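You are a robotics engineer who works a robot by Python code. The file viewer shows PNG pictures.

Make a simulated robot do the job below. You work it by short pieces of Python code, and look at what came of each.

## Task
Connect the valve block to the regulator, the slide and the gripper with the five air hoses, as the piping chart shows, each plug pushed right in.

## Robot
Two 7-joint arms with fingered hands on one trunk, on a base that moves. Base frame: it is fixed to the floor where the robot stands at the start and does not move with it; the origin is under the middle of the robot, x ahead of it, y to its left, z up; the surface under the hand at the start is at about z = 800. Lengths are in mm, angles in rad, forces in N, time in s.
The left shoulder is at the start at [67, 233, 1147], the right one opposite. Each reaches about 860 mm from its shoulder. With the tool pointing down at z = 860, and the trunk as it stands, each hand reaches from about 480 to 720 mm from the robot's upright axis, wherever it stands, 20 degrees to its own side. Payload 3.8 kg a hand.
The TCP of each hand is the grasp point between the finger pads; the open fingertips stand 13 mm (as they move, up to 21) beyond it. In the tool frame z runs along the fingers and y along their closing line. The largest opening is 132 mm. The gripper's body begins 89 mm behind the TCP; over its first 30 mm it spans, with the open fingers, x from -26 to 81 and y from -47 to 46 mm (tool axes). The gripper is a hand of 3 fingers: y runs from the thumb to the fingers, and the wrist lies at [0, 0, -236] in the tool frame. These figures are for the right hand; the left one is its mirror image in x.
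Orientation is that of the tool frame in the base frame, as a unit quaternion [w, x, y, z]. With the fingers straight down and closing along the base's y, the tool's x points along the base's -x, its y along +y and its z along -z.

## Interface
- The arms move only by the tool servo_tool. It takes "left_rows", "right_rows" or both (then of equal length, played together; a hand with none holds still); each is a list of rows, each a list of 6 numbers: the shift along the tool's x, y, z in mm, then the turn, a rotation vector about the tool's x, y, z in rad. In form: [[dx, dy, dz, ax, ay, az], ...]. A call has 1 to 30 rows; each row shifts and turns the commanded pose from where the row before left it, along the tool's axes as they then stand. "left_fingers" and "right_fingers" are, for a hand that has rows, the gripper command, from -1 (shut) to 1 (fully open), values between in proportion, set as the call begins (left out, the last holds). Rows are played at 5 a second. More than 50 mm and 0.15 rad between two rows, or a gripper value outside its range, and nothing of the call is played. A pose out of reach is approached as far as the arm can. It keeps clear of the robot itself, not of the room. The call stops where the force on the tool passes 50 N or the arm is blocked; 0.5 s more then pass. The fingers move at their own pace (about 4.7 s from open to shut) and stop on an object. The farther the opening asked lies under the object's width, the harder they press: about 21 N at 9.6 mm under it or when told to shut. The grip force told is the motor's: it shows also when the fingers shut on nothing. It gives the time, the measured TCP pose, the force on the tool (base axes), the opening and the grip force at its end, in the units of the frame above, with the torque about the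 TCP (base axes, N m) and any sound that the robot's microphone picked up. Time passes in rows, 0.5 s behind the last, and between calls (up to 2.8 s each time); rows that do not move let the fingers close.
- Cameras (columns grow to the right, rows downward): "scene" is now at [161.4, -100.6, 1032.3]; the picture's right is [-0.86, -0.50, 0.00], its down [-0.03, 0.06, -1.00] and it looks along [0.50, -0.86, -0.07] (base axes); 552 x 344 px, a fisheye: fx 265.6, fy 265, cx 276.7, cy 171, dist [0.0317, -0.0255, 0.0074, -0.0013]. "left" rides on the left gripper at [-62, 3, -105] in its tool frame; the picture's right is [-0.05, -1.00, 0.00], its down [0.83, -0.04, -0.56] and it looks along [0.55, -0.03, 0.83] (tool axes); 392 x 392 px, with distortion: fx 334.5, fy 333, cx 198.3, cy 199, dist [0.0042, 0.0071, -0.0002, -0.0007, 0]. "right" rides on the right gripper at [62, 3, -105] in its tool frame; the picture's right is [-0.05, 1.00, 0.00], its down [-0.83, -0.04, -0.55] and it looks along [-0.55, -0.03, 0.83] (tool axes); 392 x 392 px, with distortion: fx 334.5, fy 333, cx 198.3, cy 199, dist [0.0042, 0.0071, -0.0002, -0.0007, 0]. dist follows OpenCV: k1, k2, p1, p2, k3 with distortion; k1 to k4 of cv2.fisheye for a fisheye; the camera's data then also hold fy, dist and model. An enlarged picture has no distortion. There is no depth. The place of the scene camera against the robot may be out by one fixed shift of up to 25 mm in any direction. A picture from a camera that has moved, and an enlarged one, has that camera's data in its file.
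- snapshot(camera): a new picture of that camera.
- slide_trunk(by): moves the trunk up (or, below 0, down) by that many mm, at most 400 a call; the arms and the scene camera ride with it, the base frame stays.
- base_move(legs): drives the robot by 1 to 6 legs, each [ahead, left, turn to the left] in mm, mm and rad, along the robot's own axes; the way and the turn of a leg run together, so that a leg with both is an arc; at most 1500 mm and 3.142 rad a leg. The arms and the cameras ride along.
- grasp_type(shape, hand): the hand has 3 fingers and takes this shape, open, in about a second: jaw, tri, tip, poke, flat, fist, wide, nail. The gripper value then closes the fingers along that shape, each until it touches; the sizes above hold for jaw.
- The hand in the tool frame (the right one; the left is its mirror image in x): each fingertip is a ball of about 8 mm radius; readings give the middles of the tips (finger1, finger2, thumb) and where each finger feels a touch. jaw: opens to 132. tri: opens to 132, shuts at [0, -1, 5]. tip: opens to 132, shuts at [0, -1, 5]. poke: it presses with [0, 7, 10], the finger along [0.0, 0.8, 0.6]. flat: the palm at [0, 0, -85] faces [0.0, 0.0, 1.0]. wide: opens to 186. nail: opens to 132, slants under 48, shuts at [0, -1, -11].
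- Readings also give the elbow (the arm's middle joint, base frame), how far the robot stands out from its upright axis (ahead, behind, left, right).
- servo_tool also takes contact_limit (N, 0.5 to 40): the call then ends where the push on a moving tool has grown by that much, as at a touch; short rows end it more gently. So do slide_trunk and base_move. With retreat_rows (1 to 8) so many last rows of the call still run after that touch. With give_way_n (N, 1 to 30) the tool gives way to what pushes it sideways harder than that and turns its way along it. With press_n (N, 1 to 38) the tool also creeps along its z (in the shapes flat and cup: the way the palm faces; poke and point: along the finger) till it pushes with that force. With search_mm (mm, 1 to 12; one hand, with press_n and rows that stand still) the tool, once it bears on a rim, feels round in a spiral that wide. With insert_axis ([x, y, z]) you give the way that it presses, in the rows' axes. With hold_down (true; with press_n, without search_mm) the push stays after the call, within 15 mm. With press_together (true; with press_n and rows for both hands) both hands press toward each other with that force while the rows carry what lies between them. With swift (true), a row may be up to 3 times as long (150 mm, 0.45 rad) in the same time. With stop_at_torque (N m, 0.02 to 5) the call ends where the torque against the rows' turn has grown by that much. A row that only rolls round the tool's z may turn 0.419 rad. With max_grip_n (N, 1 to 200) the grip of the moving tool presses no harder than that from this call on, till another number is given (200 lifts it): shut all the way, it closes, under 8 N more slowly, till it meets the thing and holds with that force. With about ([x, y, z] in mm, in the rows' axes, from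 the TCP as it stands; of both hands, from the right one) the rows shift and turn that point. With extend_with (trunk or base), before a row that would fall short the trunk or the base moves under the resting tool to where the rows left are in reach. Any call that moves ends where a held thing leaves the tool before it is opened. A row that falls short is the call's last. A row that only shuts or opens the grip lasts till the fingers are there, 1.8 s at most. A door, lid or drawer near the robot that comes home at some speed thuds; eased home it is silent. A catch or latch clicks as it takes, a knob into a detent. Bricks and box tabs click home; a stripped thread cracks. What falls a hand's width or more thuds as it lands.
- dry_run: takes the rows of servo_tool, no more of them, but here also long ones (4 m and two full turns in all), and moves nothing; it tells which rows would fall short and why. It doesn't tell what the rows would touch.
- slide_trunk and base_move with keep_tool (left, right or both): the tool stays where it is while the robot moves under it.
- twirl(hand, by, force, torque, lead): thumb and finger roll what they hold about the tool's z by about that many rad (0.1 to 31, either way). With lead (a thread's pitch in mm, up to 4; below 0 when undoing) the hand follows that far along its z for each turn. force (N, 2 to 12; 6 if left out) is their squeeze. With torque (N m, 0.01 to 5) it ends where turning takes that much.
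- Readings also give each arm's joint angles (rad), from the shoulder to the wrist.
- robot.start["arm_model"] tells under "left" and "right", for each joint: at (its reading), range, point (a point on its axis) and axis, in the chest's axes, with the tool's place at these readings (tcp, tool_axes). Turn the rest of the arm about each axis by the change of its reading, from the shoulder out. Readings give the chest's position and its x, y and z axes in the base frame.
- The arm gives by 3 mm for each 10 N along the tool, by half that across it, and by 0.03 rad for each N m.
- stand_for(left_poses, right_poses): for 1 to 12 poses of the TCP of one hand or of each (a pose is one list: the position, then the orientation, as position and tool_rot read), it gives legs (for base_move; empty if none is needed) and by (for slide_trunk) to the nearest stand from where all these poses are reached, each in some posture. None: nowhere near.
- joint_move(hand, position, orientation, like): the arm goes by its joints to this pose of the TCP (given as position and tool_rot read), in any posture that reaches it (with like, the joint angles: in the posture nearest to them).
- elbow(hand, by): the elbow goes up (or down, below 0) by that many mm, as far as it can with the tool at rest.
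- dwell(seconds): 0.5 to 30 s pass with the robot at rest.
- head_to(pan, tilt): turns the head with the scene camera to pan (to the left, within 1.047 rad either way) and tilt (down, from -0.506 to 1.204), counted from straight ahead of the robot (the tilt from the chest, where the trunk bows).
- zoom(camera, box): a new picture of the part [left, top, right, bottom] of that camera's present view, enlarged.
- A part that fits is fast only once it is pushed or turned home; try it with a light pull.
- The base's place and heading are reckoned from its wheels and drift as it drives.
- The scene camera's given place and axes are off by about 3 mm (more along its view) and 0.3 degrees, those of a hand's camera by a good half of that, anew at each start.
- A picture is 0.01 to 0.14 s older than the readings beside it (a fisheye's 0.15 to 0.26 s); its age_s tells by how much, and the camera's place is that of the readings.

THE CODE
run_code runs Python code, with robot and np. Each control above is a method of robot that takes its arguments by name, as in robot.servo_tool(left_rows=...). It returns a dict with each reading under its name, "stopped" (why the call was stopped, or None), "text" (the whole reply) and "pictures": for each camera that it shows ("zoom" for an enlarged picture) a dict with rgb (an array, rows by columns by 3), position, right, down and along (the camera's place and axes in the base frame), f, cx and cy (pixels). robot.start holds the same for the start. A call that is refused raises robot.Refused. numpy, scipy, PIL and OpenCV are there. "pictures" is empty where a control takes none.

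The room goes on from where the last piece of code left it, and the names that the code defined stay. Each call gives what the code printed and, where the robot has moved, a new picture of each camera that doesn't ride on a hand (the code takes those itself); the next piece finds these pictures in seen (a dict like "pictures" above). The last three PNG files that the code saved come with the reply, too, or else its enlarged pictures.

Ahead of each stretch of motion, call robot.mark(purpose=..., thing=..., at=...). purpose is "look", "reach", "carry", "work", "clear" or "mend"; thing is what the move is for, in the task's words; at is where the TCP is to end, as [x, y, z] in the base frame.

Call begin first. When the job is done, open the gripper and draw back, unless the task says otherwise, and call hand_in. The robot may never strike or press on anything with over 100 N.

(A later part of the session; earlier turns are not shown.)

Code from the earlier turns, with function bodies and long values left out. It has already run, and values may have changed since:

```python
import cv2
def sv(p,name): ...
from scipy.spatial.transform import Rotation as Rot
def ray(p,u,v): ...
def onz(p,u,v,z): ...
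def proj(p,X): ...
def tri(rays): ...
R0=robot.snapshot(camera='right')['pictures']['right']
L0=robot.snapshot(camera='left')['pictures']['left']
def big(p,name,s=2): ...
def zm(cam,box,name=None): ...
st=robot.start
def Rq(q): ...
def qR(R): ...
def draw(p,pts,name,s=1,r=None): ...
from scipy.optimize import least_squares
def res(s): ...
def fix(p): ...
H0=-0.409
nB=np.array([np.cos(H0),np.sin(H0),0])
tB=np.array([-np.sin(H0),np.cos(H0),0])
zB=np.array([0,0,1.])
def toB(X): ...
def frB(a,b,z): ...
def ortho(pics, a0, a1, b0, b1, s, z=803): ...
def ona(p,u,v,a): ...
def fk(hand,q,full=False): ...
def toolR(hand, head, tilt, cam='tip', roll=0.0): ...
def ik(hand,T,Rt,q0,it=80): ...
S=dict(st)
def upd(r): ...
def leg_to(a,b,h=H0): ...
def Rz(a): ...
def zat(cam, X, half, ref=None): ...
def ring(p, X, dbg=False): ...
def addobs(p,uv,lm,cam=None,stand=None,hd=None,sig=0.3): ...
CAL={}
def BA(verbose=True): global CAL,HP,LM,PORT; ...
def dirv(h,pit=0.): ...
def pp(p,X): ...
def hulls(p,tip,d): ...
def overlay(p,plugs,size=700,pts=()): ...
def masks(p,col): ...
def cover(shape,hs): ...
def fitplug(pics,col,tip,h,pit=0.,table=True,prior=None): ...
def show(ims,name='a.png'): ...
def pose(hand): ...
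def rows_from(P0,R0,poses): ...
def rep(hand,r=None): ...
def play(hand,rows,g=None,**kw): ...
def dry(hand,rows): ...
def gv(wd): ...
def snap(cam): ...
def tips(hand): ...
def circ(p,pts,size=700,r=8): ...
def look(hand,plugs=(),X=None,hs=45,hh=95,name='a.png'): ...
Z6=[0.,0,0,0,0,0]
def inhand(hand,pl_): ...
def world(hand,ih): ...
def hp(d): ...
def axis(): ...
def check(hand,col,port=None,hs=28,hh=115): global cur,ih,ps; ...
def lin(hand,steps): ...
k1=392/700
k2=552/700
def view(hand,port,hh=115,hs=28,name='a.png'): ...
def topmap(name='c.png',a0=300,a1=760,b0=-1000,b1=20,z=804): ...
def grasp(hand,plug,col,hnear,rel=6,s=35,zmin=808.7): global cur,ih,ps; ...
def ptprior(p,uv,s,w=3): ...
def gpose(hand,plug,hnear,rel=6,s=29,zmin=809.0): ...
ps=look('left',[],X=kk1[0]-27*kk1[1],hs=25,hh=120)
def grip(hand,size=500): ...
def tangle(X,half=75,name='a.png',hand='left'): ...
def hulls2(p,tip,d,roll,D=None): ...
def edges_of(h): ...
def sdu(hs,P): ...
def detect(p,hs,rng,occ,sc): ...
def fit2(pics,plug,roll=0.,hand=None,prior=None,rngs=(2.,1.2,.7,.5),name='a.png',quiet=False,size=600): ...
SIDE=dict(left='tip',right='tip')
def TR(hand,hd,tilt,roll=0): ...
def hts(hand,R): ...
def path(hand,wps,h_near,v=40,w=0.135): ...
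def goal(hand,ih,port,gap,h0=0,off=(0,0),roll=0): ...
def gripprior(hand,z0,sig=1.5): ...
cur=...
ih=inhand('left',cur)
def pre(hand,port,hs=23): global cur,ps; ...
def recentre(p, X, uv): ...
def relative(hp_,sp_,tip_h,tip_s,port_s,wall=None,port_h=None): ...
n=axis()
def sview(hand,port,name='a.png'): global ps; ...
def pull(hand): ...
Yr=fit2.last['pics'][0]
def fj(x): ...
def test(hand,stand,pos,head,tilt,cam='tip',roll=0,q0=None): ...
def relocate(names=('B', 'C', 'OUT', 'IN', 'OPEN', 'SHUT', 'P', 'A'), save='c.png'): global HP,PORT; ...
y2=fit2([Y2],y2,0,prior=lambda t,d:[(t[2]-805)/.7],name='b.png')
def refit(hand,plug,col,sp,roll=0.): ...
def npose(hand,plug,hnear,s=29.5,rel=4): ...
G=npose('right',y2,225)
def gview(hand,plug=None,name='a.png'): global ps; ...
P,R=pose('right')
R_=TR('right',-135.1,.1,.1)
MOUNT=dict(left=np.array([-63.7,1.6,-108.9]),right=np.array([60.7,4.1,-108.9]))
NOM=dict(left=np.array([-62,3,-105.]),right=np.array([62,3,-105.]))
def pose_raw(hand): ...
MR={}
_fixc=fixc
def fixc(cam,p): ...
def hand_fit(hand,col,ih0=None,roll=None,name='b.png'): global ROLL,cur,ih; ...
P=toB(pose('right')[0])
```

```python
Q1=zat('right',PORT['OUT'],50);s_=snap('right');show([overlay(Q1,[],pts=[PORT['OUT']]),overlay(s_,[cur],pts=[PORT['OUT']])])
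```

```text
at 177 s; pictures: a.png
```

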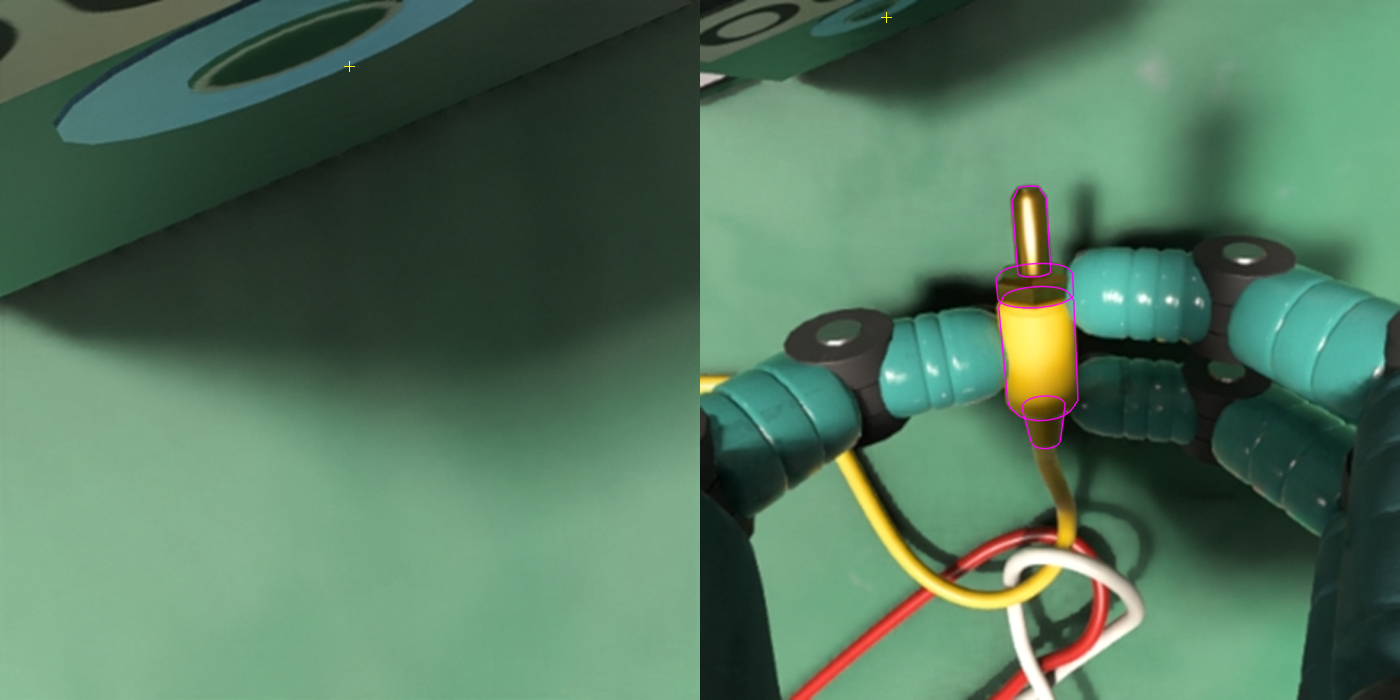

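```python
def both(hand,port,hp_,sp_,tip_s,port_h=None,wall=None,port_s=None):
    # port and tip in the frame of the present hand reading
    global ih,cur,PL
    cur=world(hand,ih);oh=hp_['position'];dh=(cur[0]-oh)/np.linalg.norm(cur[0]-oh)
    os_,ds=ray(sp_,*tip_s);nn=np.cross(dh,ds);nn/=np.linalg.norm(nn);sh=nn*(nn@(oh-os_))
    T=tri([(oh,dh),(os_+sh,ds)])[0];o,dp=ray(sp_,*(ring(sp_,PORT[port]) if port_s is None else port_s));o=o+sh
    if port_h is not None:
        o2,d2=ray(hp_,*port_h);Pp,rs=tri([(o2,d2),(o,dp)]);Pp=o2+d2*((Pp-o2)@d2);print('port residual',rs)
    else: Pp=o+dp*(wall-o@nB)/(dp@nB)
    print('tip moved',toB(T-cur[0]).round(1),'port moved',toB(Pp-PORT[port]).round(1),'shift',np.linalg.norm(sh).round(1),'tip-port',toB(T-Pp).round(1))
    cur=(T,cur[1]);ih=inhand(hand,cur);PL=Pp
def goal(hand,ih,port,gap,h0=0,off=(0,0),roll=0):
    n=axis();x=least_squares(lambda x:TR(hand,x[0],x[1],roll)@ih[1]-n,[h0,5.]).x
    P=(PORT[port] if isinstance(port,str) else port)-gap*n+off[0]*tB+off[1]*zB-TR(hand,*x,roll)@ih[0];return np.r_[toB(P),x,roll]
both('right','OUT',Q1,ps[1],(406*k2,382*k2),(296*k1,46*k1))
G=goal('right',ih,PL,4,roll=-12);print(G);n=axis()
robot.mark(purpose='work',thing='yellow hose plug into SLIDE OUT',at=list(frB(*G[:3])+12*n))
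r=play('right',path('right',[G-[8,0,0,0,0,0],G],-18,v=10,w=.08))
sview('right','OUT')
```

```text
Traceback (most recent call last):
  File "code79", line 15, in <module>
    both('right','OUT',Q1,ps[1],(406*k2,382*k2),(296*k1,46*k1))
    ~~~~^^^^^^^^^^^^^^^^^^^^^^^^^^^^^^^^^^^^^^^^^^^^^^^^^^^^^^^
  File "code79", line 6, in both
    T=tri([(oh,dh),(os_+sh,ds)])[0];o,dp=ray(sp_,*(ring(sp_,PORT[port]) if port_s is None else port_s));o=o+sh
                                         ~~~^^^^^^^^^^^^^^^^^^^^^^^^^^^^^^^^^^^^^^^^^^^^^^^^^^^^^^^^^^^
TypeError: Value after * must be an iterable, not NoneType
at 177 s; pictures: none, as the robot has not moved
```

```python
both('right','OUT',Q1,ps[1],(406*k2,382*k2),(296*k1,46*k1),port_s=(278*k2,340*k2))
G=goal('right',ih,PL,4,roll=-12);print(G);n=axis()
robot.mark(purpose='work',thing='yellow hose plug into SLIDE OUT',at=list(frB(*G[:3])+12*n))
r=play('right',path('right',[G-[8,0,0,0,0,0],G],-18,v=10,w=.08),contact_limit=4)
sview('right','OUT')
```

```text
port residual [0.32, 0.32]
tip moved [0.1 0.  0.4] port moved [1.2 1.5 0.5] shift 1.4 tip-port [-31.7 -12.1   3.3]
in hand: tip [ 29.6  -1.4 -10.8] dir [ 0.984 -0.004  0.178]
[ 699.547 -608.944  832.172   -0.498   10.296  -12.   ]
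right t 178.9 pos [ 698.2 -608.2  831.5] h,t [ -0.7  10.  -12.2] F [-0.3  0.3 -0.2] w 9.2 gf 11.3 q [1.901, 0.667, -1.693, 1.255, -1.641, 1.304, -0.552] tips [[12.0, 11.5, -10.5], [-12.1, 11.6, -10.5], [0.0, -14.4, -12.2]]
    right_touch: [[11.4, 6.2, -10.7], [-11.4, 5.1, -12.4], [0.1, -7.9, -12.3]]
    right joints allow a turn about the tool's z of: [3.491, -2.443]
at 179 s; pictures: scene, a.png
```

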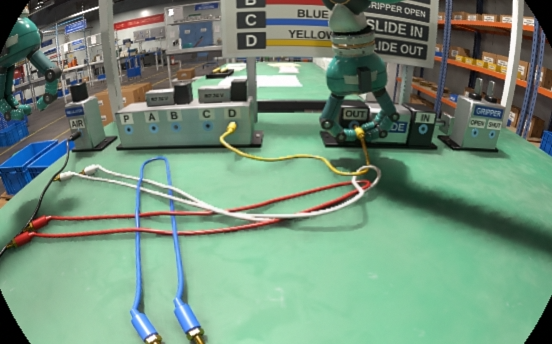

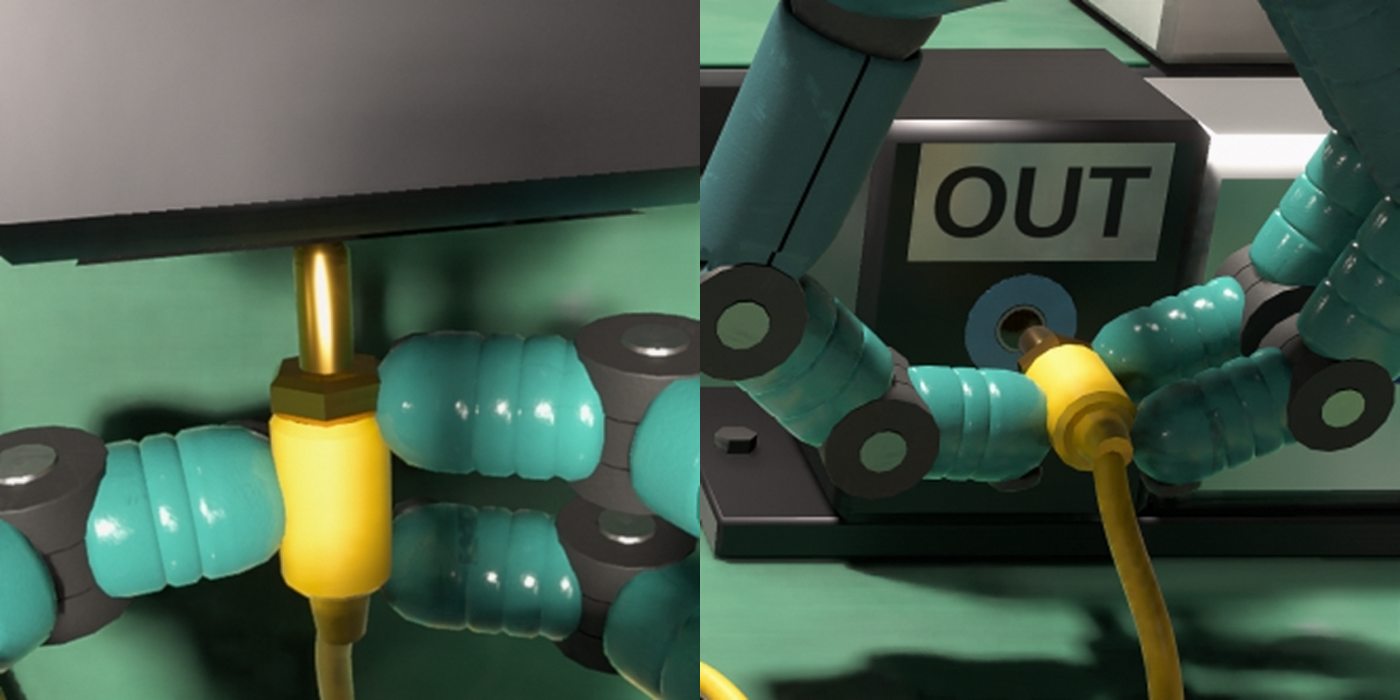

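```python
def serr(port,tip_s,port_s,gap):
    p=ps[1];a=PORT[port]@nB;e=ona(p,tip_s[0]*k2,tip_s[1]*k2,a-gap)-ona(p,port_s[0]*k2,port_s[1]*k2,a);e=e-axis()*(e@axis());print('err',toB(e).round(1));return e
e=serr('OUT',(333,337),(320,327),4.8)
r=play('right',lin('right',[1.5*n-e]+[1.8*n]*9),contact_limit=5)
sview('right','OUT')
```

```text
err [-0.  -1.  -0.2]
STOPPED stopped in row 8 (right hand): the force on the tool changed by as much as was asked; the commanded pose now lies on the row's line, as far along as the tool got
right t 181.0 pos [ 708.  -608.8  832.2] h,t [ -0.7  10.2 -12.2] F [ 2.6 -0.3  1.1] w 8.9 gf 10.9 q [1.897, 0.642, -1.686, 1.192, -1.635, 1.304, -0.59] tips [[11.4, 12.2, -11.2], [-12.4, 11.4, -12.1], [0.0, -14.4, -12.2]]
    right_touch: [[11.4, 5.8, -10.3], [-11.1, 5.1, -12.5], [0.4, -8.4, -11.9]]
    right joints allow a turn about the tool's z of: [3.665, -2.269]
    stopped in row 8 (right hand): the force on the tool changed by as much as was asked; the commanded pose now lies on the row's line, as far along as the tool got
at 181 s; pictures: scene, a.png
```

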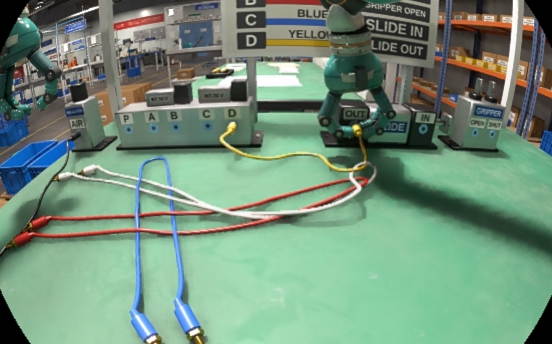

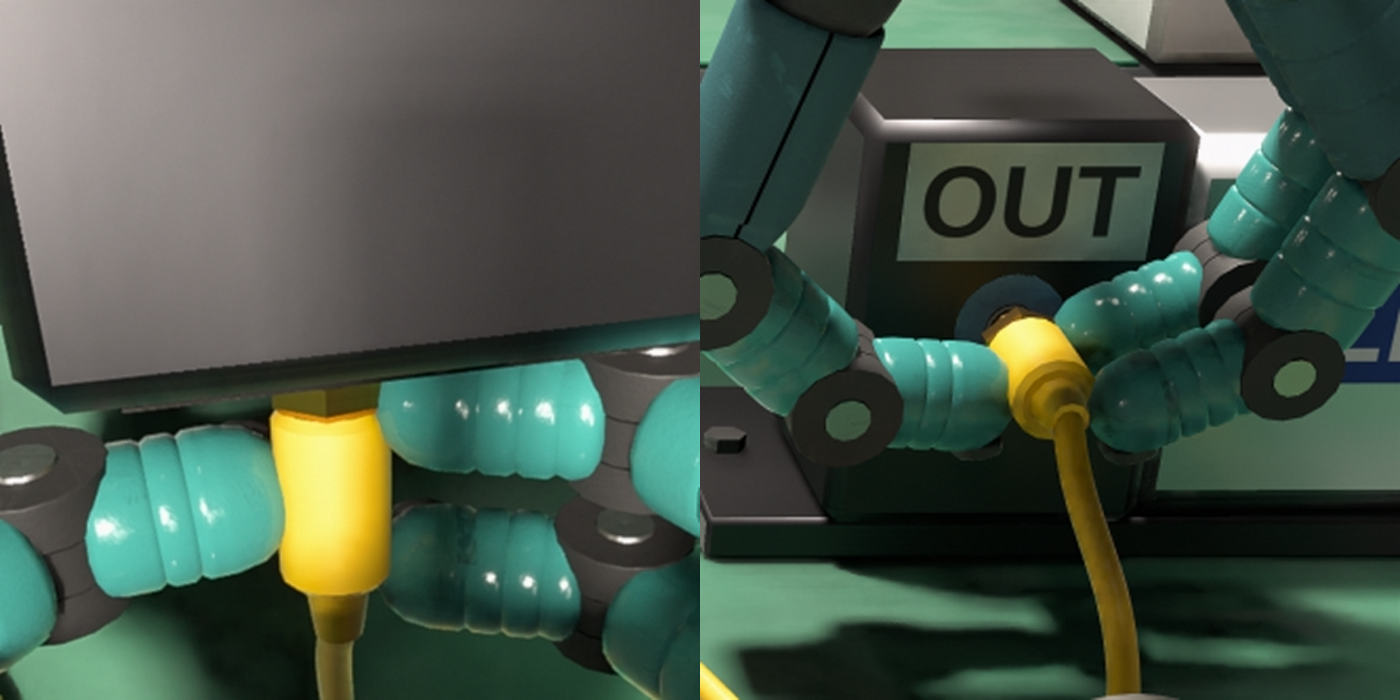

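```python
def about(hand,Xp,rv,steps):
    # turn by rv (base axes) about the point Xp in the first row, then the shifts
    P,R=pose(hand);Q=Rot.from_rotvec(rv).as_matrix();P1=Xp+Q@(P-Xp);ps_=[]
    for s in steps: P1=P1+s;ps_.append((P1,Q@R))
    return rows_from(P,R,ps_)
cur=world('right',ih)
r=play('right',about('right',cur[0]-3*n,np.radians(3)*tB,[1.5*n]*6),contact_limit=9)
sview('right','OUT')
```

```text
STOPPED stopped in row 6 (right hand): the force on the tool changed by as much as was asked; the commanded pose now lies on the row's line, as far along as the tool got
right t 183.0 pos [ 711.8 -607.9  832.3] h,t [  0.1   7.1 -12.2] F [ 0.  -0.9 -0.2] w 8.9 gf 11.1 q [1.888, 0.607, -1.67, 1.094, -1.585, 1.342, -0.677] tips [[11.2, 11.1, -11.7], [-12.4, 11.4, -12.1], [0.0, -14.4, -12.2]]
    right_touch: [[9.9, 6.6, -11.6], [-11.1, 5.2, -12.9], [0.1, -7.7, -13.0]]
    right joints allow a turn about the tool's z of: [3.665, -2.269]
    stopped in row 6 (right hand): the force on the tool changed by as much as was asked; the commanded pose now lies on the row's line, as far along as the tool got
at 183 s; pictures: scene, a.png
```

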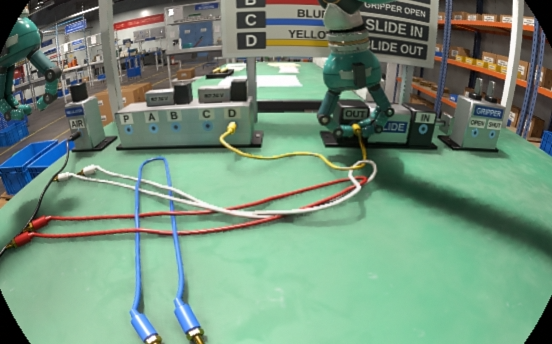

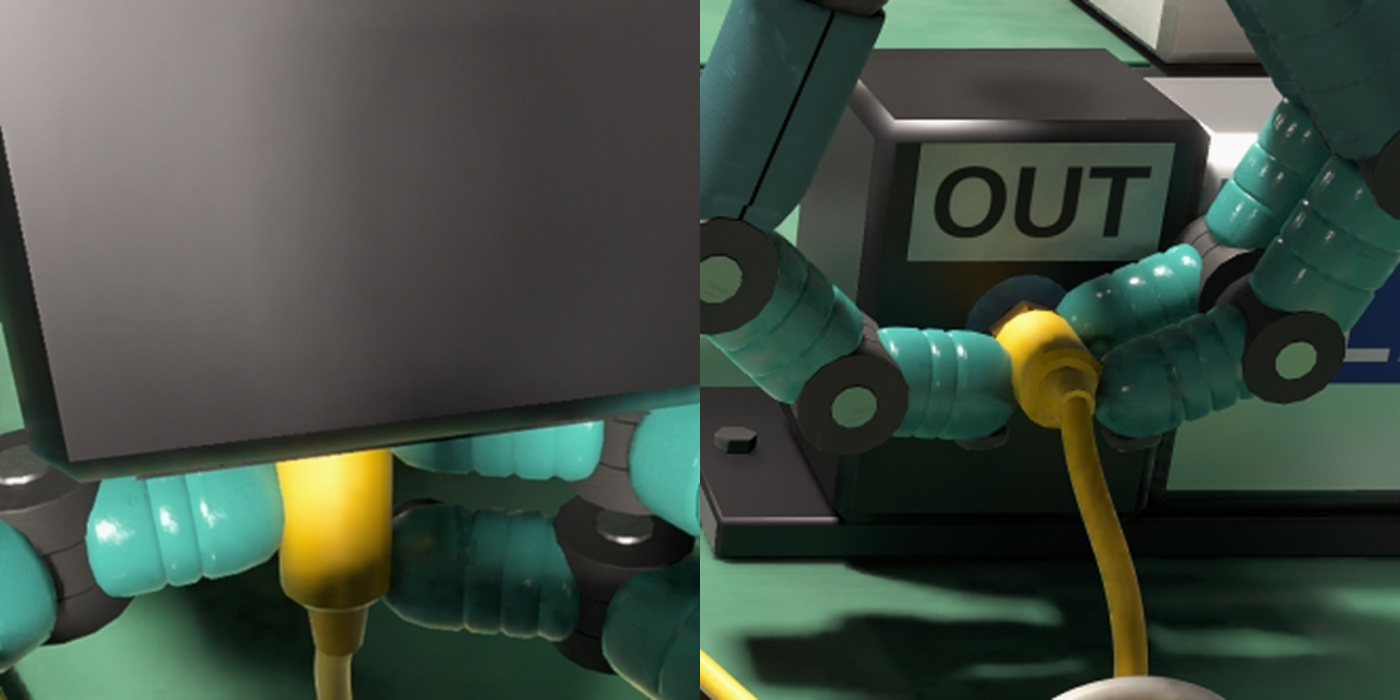

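```python
def regrip(hand,back=8.3):
    n=axis();F=toB(S[hand+'_wrist_force'])[0]
    play(hand,lin(hand,[F*.45*n,0*n,0*n]+[-back/3*n]*3),gv(14))
    return play(hand,[Z6]*2,-1,max_grip_n=16)
def home(hand,lift=1.5,N=12,lim=30):
    n=axis();r=play(hand,lin(hand,[lift*zB+1*n]+[1.5*n]*N),contact_limit=lim);return 'snap' in r['text']
regrip('right');ok=home('right',N=11);print(ok)
sview('right','OUT')
```

```text
right t 185.1 pos [ 704.3 -608.   833. ] h,t [  0.1   7.  -12.2] F [-0.2  0.4 -0.2] w 13.9 gf 0.1 q [1.894, 0.63, -1.672, 1.15, -1.59, 1.342, -0.642] tips [[11.7, 14.2, -11.1], [-11.9, 14.9, -11.0], [-0.7, -15.8, -11.9]]
    right joints allow a turn about the tool's z of: [3.665, -2.269]
right t 186.8 pos [ 704.1 -607.8  833.1] h,t [  0.3   7.  -12.2] F [-1.4  0.7 -0.5] w 4.2 gf 11.3 q [1.894, 0.63, -1.672, 1.15, -1.59, 1.342, -0.644] tips [[12.3, 12.4, -12.4], [-11.7, 5.1, -11.2], [0.5, -14.1, -12.3]]
    left_mean force: [0.15, 0.09, 0.01]
    right_mean force: [-0.64, -0.11, 0.2]
    right_touch: [[12.5, 5.4, -11.4], [-5.2, 4.6, -10.8], [0.0, -8.2, -11.3]]
    right joints allow a turn about the tool's z of: [3.665, -2.269]
right t 189.6 pos [ 710.3 -607.3  835.1] h,t [  0.4   6.6 -12.3] F [-27.4  -1.1   0.5] w 4.0 gf 16.0 q [1.887, 0.595, -1.667, 1.07, -1.576, 1.351, -0.698] tips [[12.0, 12.2, -11.3], [-11.6, 3.6, -10.6], [0.2, -12.9, -11.8]]
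    right_touch: [[12.1, 6.5, -11.8], [-6.1, 4.8, -9.9], [-0.2, -7.7, -11.8]]
    right joints allow a turn about the tool's z of: [3.665, -2.269]
    heard: snap
True
at 190 s; pictures: scene, a.png
```

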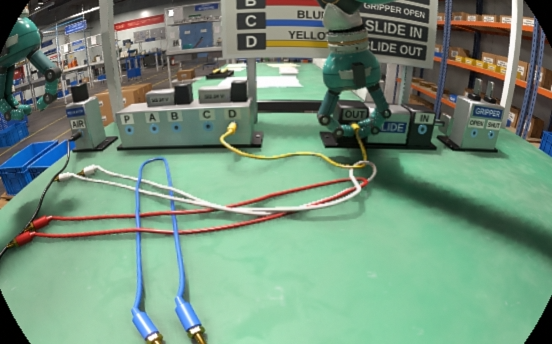

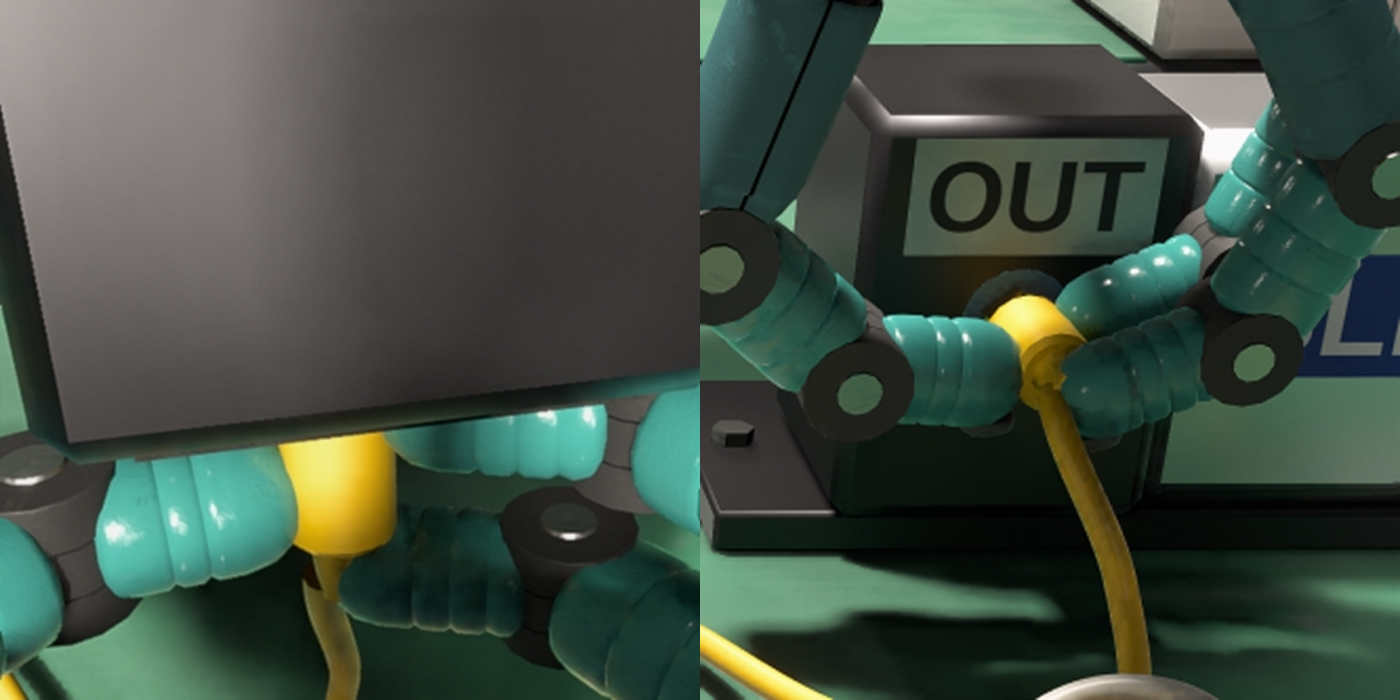

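```python
F=pull('right')
def findplug(col,uv_tip,head,half=28,ztip=806,name=None,pit=0.):
    s0=snap('scene');t0=onz(s0,*uv_tip,ztip) if len(uv_tip)==2 else np.array(uv_tip);d0=dirv(H0+np.radians(head));p=zat('scene',t0-25*d0,half,s0)
    q=fitplug([p],col,t0,H0+np.radians(head),pit,False,prior=lambda t,d:2*(t[2]-ztip)**2+100*(d[2]-pit)**2)
    def pr(t,d): return [((t-15*d)[2]-807.6)/.3]
    q=fit2([p],q,0.2,prior=pr,name=name,size=500);return q,p,fit2.last['ims'][0]
b1,Pb1,i1=findplug('blue',frB(365,-392,806),225,40);b2,Pb2,i2=findplug('blue',frB(375,-420,806),215,40);show([i1,i2])
```

```text
right t 190.8 pos [ 710.4 -607.4  835.8] h,t [  0.1   7.3 -12.1] F [ 6.6  0.7 -0.7] w 2.8 gf 15.9 q [1.894, 0.623, -1.667, 1.129, -1.59, 1.346, -0.656] tips [[12.0, 12.2, -11.3], [-12.6, 5.2, -10.2], [-0.3, -13.5, -11.2]]
    right_touch: [[11.2, 6.0, -10.1], [-4.6, 4.5, -9.3], [0.3, -7.9, -10.3]]
    right joints allow a turn about the tool's z of: [3.665, -2.269]
pull 6.6 N; moved 0.1
plug tip [ 364.488 -393.077  805.801] head -132.8 pitch -8.9 score -354
plug tip [ 365.1 -392.4  805.3] head -132.6 pitch -8.6 med res 0.057 215
plug tip [ 373.929 -421.175  805.842] head -143.8 pitch -11.4 score -369
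plug tip [ 374.9 -420.5  804.1] head -143.7 pitch -13.3 med res 0.081 234
at 191 s; pictures: scene, a.png
```

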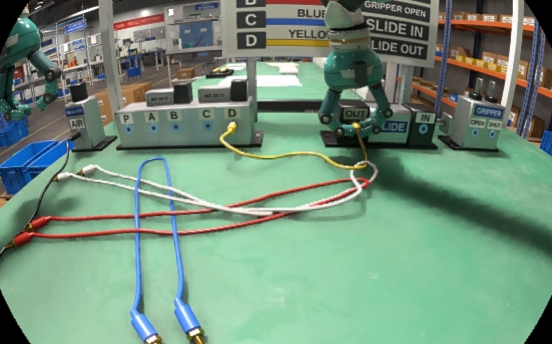

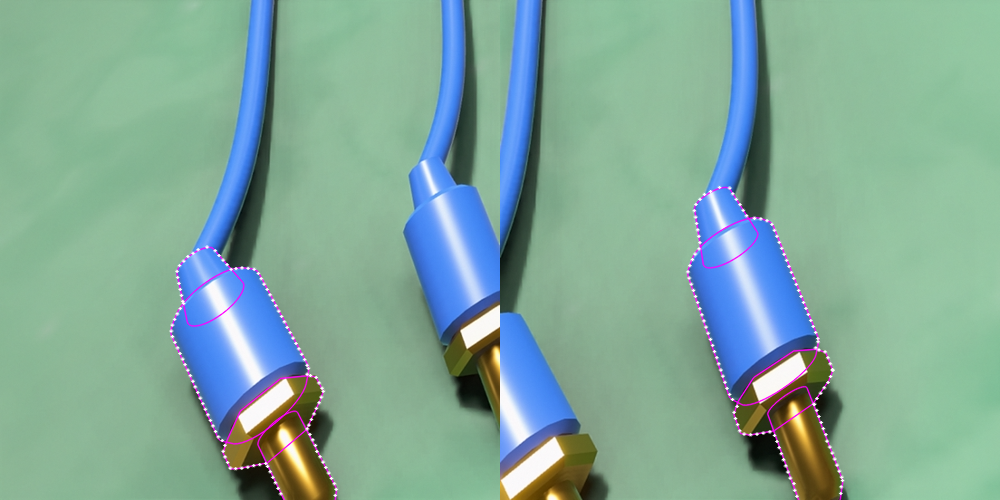

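```python
def release(hand,thing,wd=22):
    F=toB(S[hand+'_wrist_force'])[0];P,R=pose(hand)
    robot.mark(purpose='clear',thing=thing,at=list(P-35*R[:,2]))
    play(hand,lin(hand,[F*.42*axis(),0*zB,0*zB]),gv(wd))
    P,R=pose(hand);return np.r_[toB(P-34*R[:,2]-6*axis()),hts(hand,R)]
def lat(G,mm): return np.r_[toB(np.cross(zB,dirv(H0+np.radians(G[3]))))*mm,0,0,0]
Z=lambda z:np.array([0,0,z,0,0,0.])
G=npose('right',b2,-144);print(G)
dry('right',path('right',[(704,-600,870,0,7,-12),(560,-500,890,-70,3),G+Z(35),G+Z(7),G+lat(G,20),G+lat(G,25)+Z(30),(520,-540,870,-70,3),(672,-745,840,-20,8,-8),(712,-745,834,0,7,-12)],0))
U=release('right','yellow hose plug')
robot.mark(purpose='reach',thing='blue hose plug',at=list(frB(*G[:3])))
rows=path('right',[U,(560,-500,890,-70,3),G+Z(35)],0);t=robot.dry_run(right_rows=rows)['text'];print(t)
if t.startswith('every'):
    r=play('right',rows);b2b=refit('right',b2,'blue',Pb2);inhand('right',b2b);inhand('right',b2);show([overlay(snap('right'),[b1,b2]),overlay(zat('scene',PORT['OUT']-15*n,23),[])],'b.png')
```

```text
[ 399.213 -402.012  798.907 -143.691   -9.255    0.   ]
30 every row is in reach
right fingertips at the last pose, as now bent (base frame): [[361.0, -977.0, 848.0], [341.0, -962.0, 842.0], [359.0, -950.0, 841.0]]
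right t 193.4 pos [ 710.3 -607.3  835.7] h,t [  0.    7.1 -12. ] F [-0.5 -0.  -0.6] w 20.6 gf 0.1 q [1.892, 0.618, -1.667, 1.119, -1.587, 1.347, -0.663] tips [[12.3, 18.9, -11.3], [-11.7, 18.4, -10.5], [0.4, -19.6, -12.6]]
    left_mean force: [0.08, 0.18, 0.1]
    right_mean force: [0.27, 0.09, -0.49]
    right joints allow a turn about the tool's z of: [3.665, -2.269]
every row is in reach
right fingertips at the last pose, as now bent (base frame): [[187.0, -513.0, 843.0], [210.0, -508.0, 846.0], [207.0, -548.0, 845.0]]
right t 198.1 pos [ 397.4 -403.6  833.8] h,t [-143.7   -9.1   -0.1] F [-0.9 -0.   0. ] w 20.7 gf 0.1 q [1.815, 0.428, -1.468, 2.072, -1.888, 1.412, 2.995] tips [[12.3, 18.9, -11.3], [-11.7, 18.4, -10.5], [0.4, -19.6, -12.6]]
    right joints allow a turn about the tool's z of: [0.0, -6.109]
plug tip [ 373.624 -420.544  803.719] head -143.3 pitch -14.4 score -335
plug tip [ 373.8 -420.5  804.1] head -143.2 pitch -13.3 med res 0.046 233
in hand: tip [33.4  0.4 24.7] dir [ 0.997 -0.008  0.072]
in hand: tip [32.5 -0.3 24.9] dir [0.997 0.    0.072]
at 198 s; pictures: scene, a.png, b.png
```

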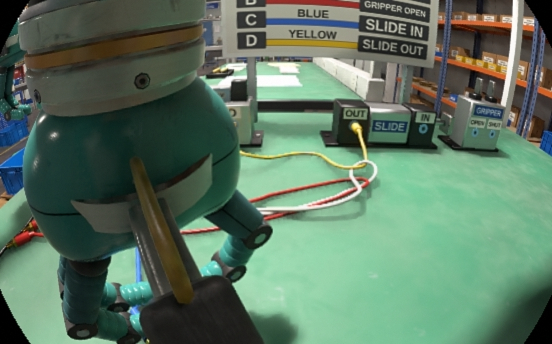

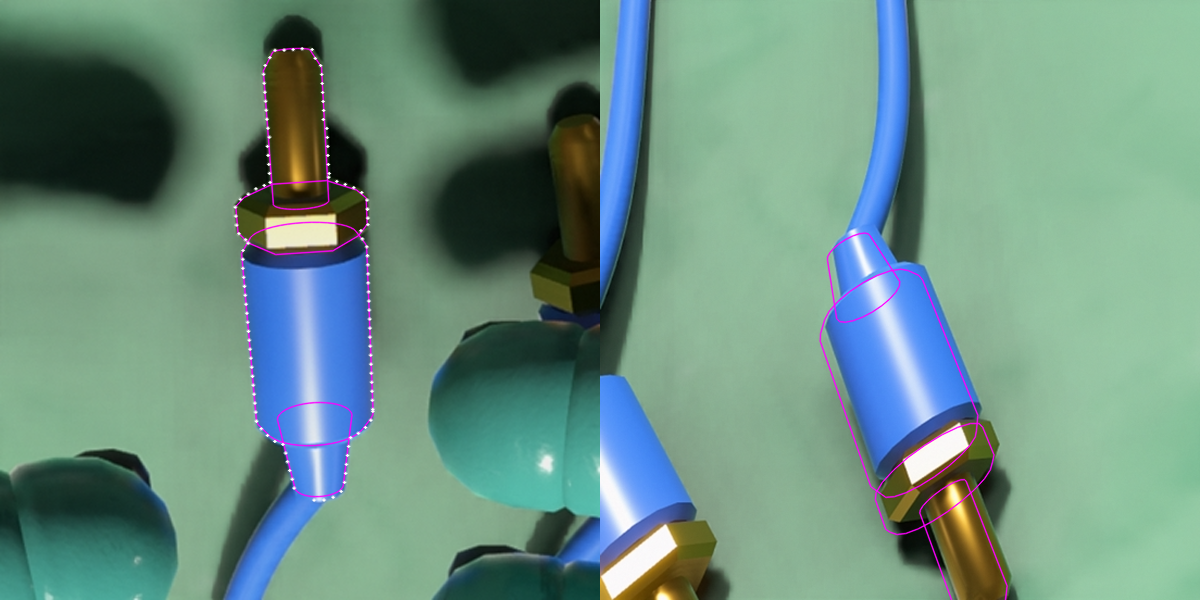

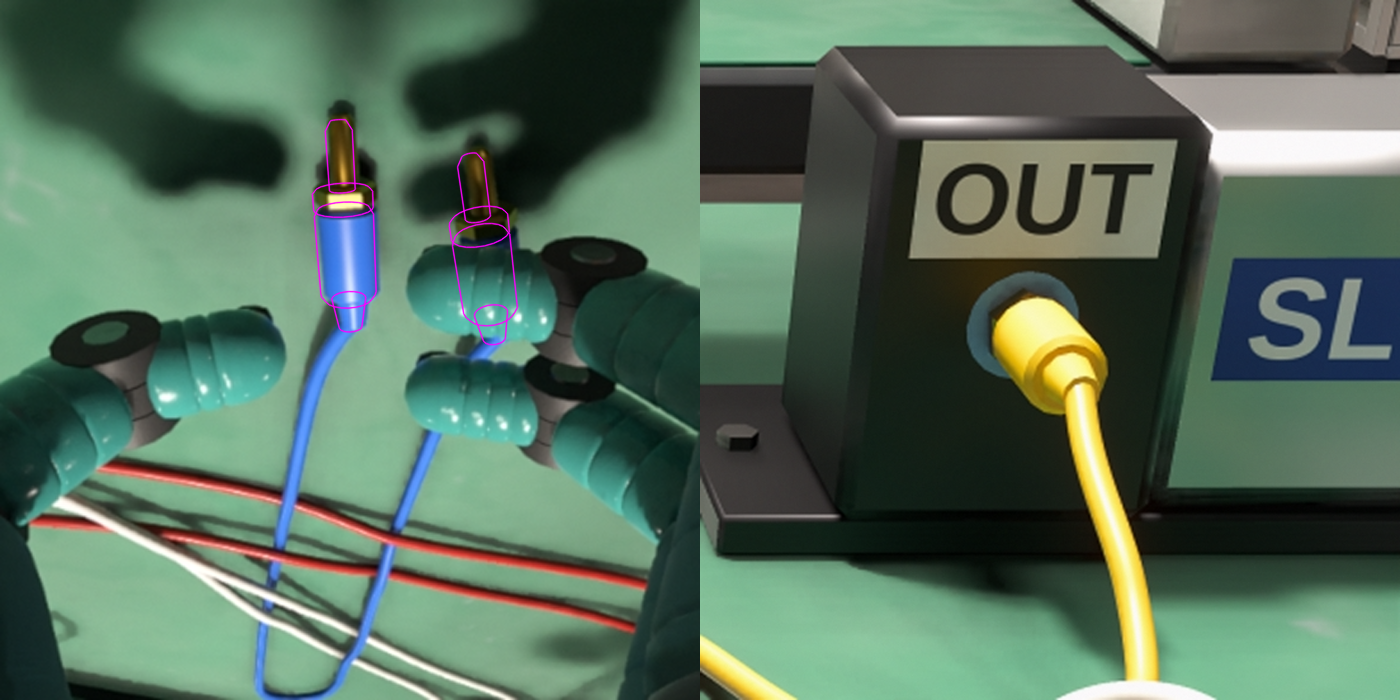

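```python
G=npose('right',b2b,-144,rel=6)
r=play('right',path('right',[G+Z(20)+lat(G,1.5),G+Z(6.5)+lat(G,2.5),G+Z(5)+lat(G,13),G+lat(G,24)],-144,v=6),contact_limit=5)
gview('right')
```

```text
right t 200.6 pos [ 411.6 -421.1  798.5] h,t [-143.1   -7.1    0.3] F [0.6 0.3 0.3] w 21.1 gf 0.0 q [1.751, 0.463, -1.52, 2.026, -1.923, 1.368, 2.906] tips [[12.3, 18.9, -11.3], [-11.7, 18.4, -10.5], [0.4, -19.6, -12.6]]
    right_touch: [[15.4, 13.8, -3.7], -, -]
    right joints allow a turn about the tool's z of: [0.524, -6.109]
at 201 s; pictures: scene, a.png
```

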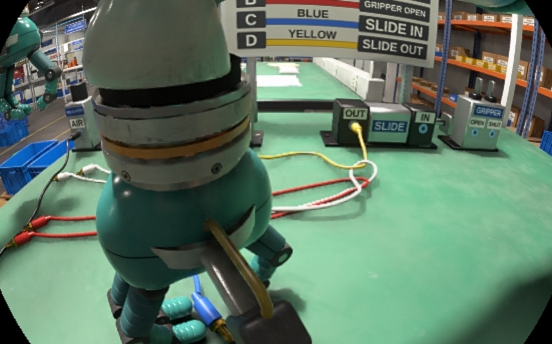

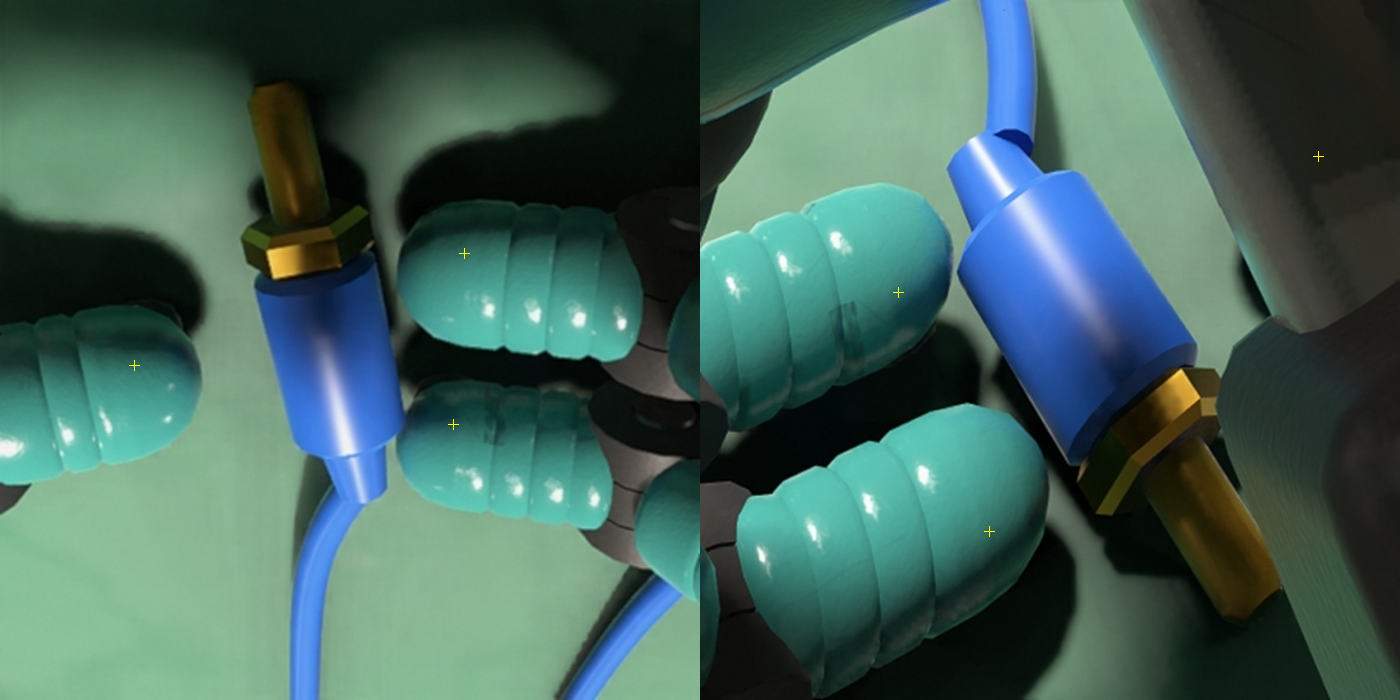

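```python
r=play('right',[[3.2,1.0,-.4,0,0,0],Z6]);r=play('right',[Z6]*3,-1,max_grip_n=11)
gview('right')
```

```text
right t 201.1 pos [ 408.6 -422.2  798.3] h,t [-143.1   -7.2    0.3] F [0.3 0.5 0.6] w 21.1 gf 0.0 q [1.751, 0.463, -1.522, 2.037, -1.927, 1.372, 2.916] tips [[12.3, 18.9, -11.3], [-11.7, 18.4, -10.5], [0.4, -19.6, -12.6]]
    right_touch: [[16.6, 13.7, -3.2], -, -]
    right joints allow a turn about the tool's z of: [0.524, -6.109]
right t 202.8 pos [ 408.8 -422.2  798.2] h,t [-143.1   -7.2    0.3] F [ 0.1 -0.3  0. ] w 9.8 gf 11.3 q [1.751, 0.463, -1.522, 2.037, -1.927, 1.372, 2.916] tips [[12.0, 11.9, -10.6], [-11.7, 14.8, -10.2], [0.0, -13.0, -12.4]]
    left_mean force: [0.15, -0.08, 0.17]
    right_mean force: [-0.02, 0.02, 0.07]
    right_touch: [[10.6, 6.3, -10.2], [-9.9, 7.8, -10.9], [1.1, -7.6, -12.1]]
    right joints allow a turn about the tool's z of: [0.524, -6.109]
at 203 s; pictures: scene, a.png
```

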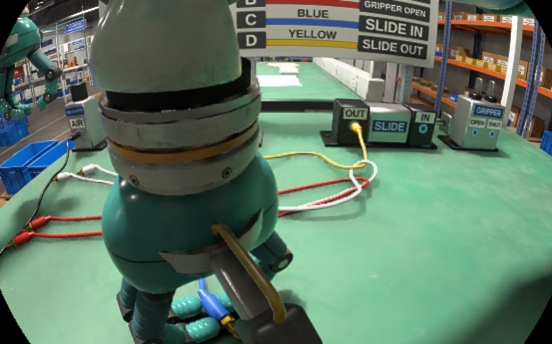

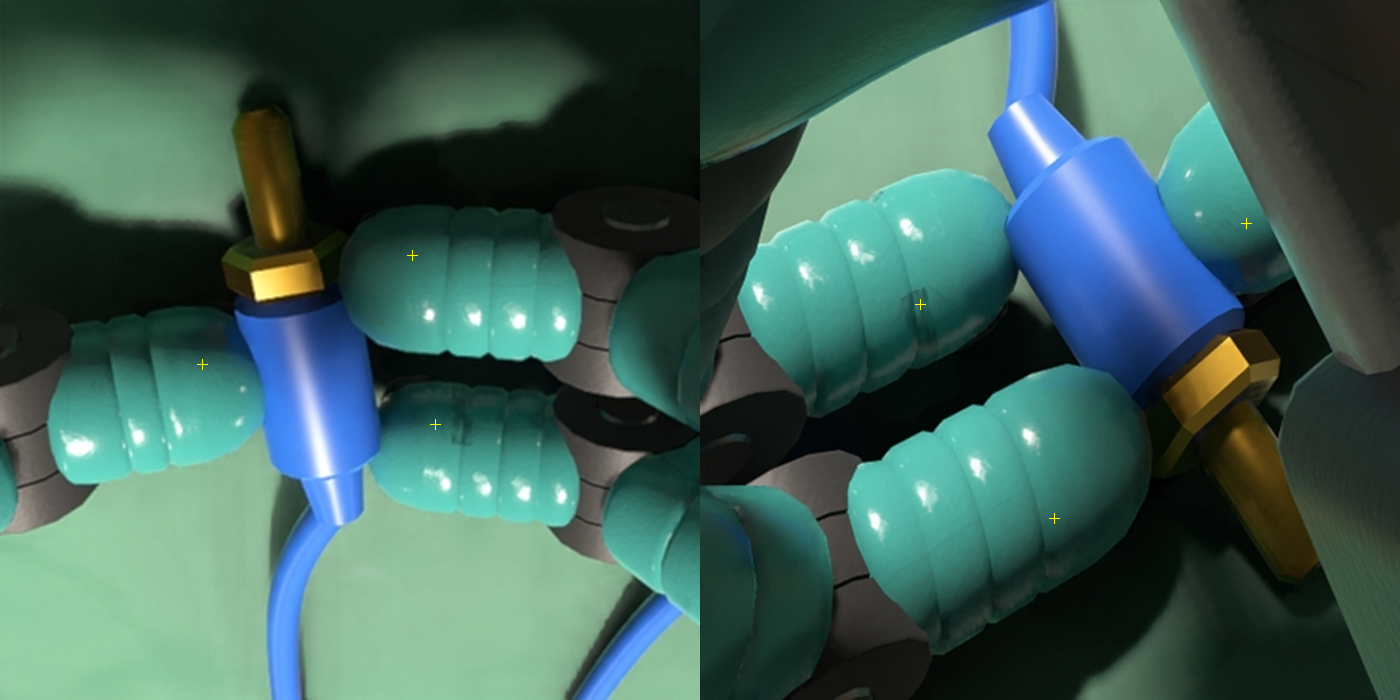

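```python
robot.mark(purpose='carry',thing='blue hose plug to SLIDE IN',at=list(PORT['IN']-54*nB-11*zB))
P=toB(pose('right')[0]);gi0=grip('right')
r=play('right',path('right',[(P[0]+2,P[1]-3,822,-142,-5),(470,-520,860,-100,2),(540,-630,868,-70,4)],-143,v=22))
tangle(frB(560,-400,810),115,hand='right')
```

```text
right t 206.1 pos [ 540.4 -629.8  868.5] h,t [-70.1   4.1  -0.4] F [ 0.2  0.1 -0.2] w 9.7 gf 11.0 q [1.794, 1.042, -1.463, 1.941, -1.59, 1.421, 0.942] tips [[12.0, 11.9, -10.6], [-11.7, 14.8, -10.2], [-0.1, -13.0, -11.7]]
    right_touch: [[11.7, 6.0, -9.7], [-10.2, 8.4, -11.4], [1.3, -6.6, -12.2]]
    right joints allow a turn about the tool's z of: [1.92, -3.84]
at 206 s; pictures: scene, a.png, b.png
```

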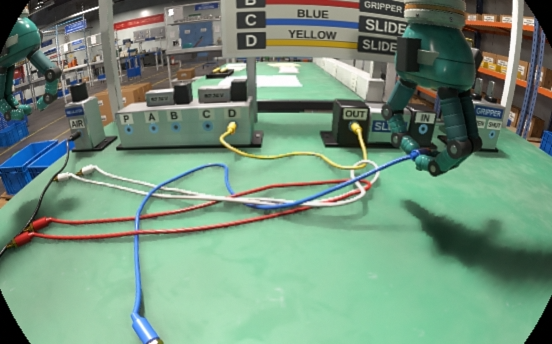

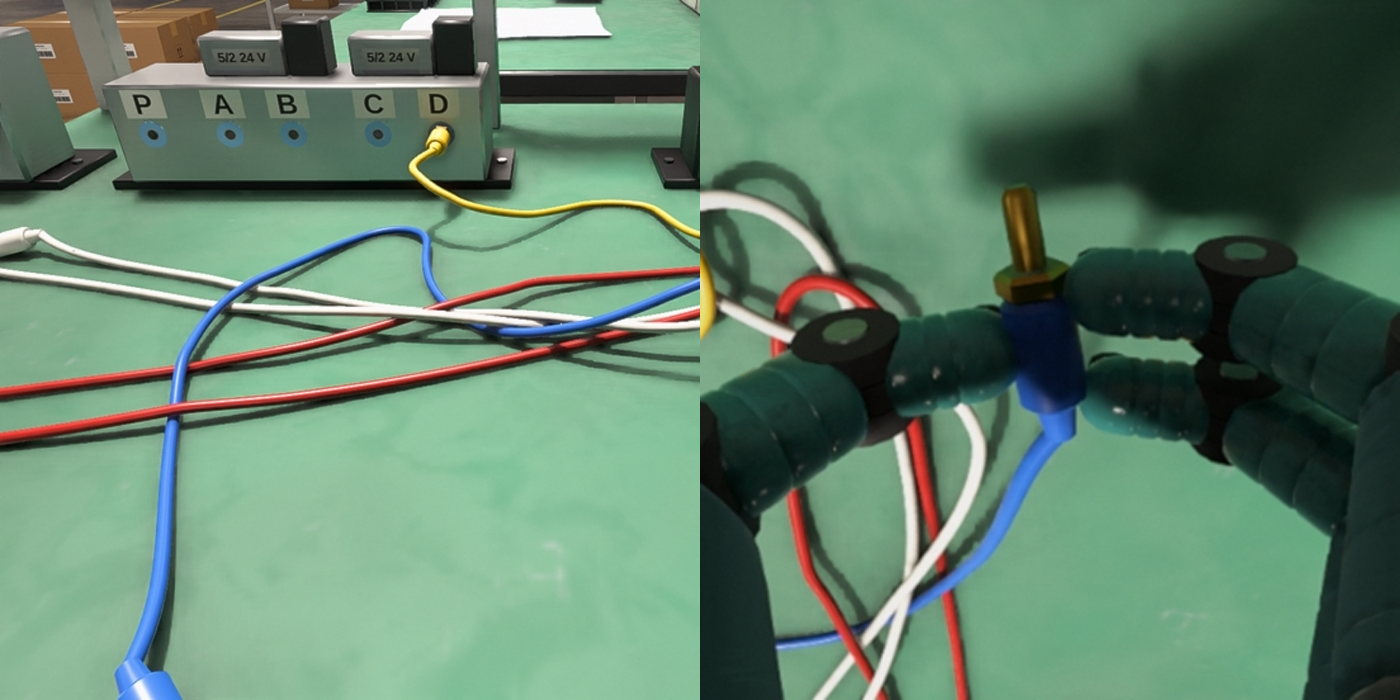

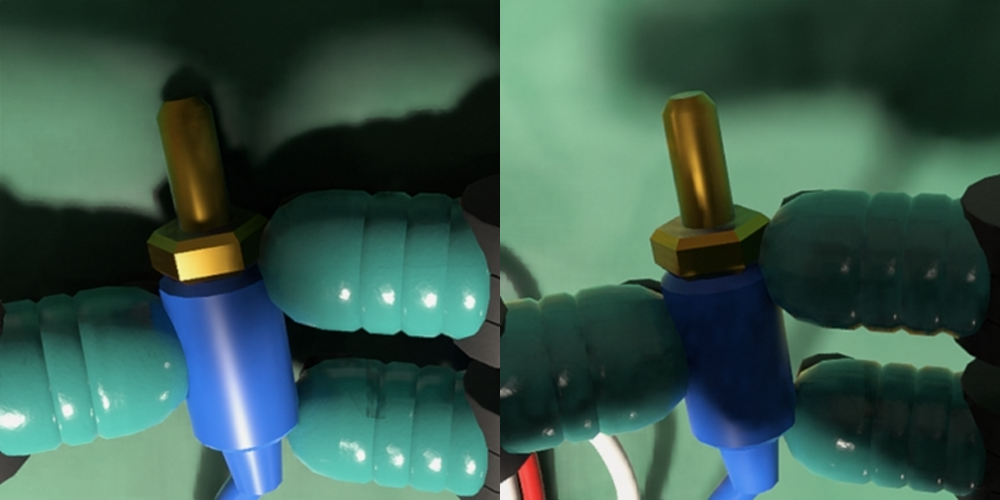

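```python
r=play('right',path('right',[(610,-715,862,-48,7,-4),(679,-738,835,-32,10,-8)],-70,v=22))
hand_fit('right','blue');pre('right','IN')
```

```text
right t 208.5 pos [ 678.3 -738.   833.7] h,t [-31.9  10.2  -7.6] F [-0.5 -0.1  0.5] w 9.6 gf 10.7 q [1.763, 0.972, -1.546, 1.389, -1.674, 1.379, -0.197] tips [[11.7, 11.6, -12.3], [-11.3, 13.2, -10.7], [-0.1, -13.0, -11.7]]
    right_touch: [[10.8, 5.5, -9.7], [-10.1, 8.5, -10.9], [0.8, -5.7, -12.0]]
    right joints allow a turn about the tool's z of: [3.142, -2.793]
plug tip [ 703.994 -747.667  846.935] head -25.9 pitch 4.1 score -277
in hand: tip [28.7 -3.6 -6.8] dir [ 0.968 -0.103  0.23 ]
fit 0.062 cam dev [0.3 1.5 1.1]
at 209 s; pictures: scene, b.png, a.png
```

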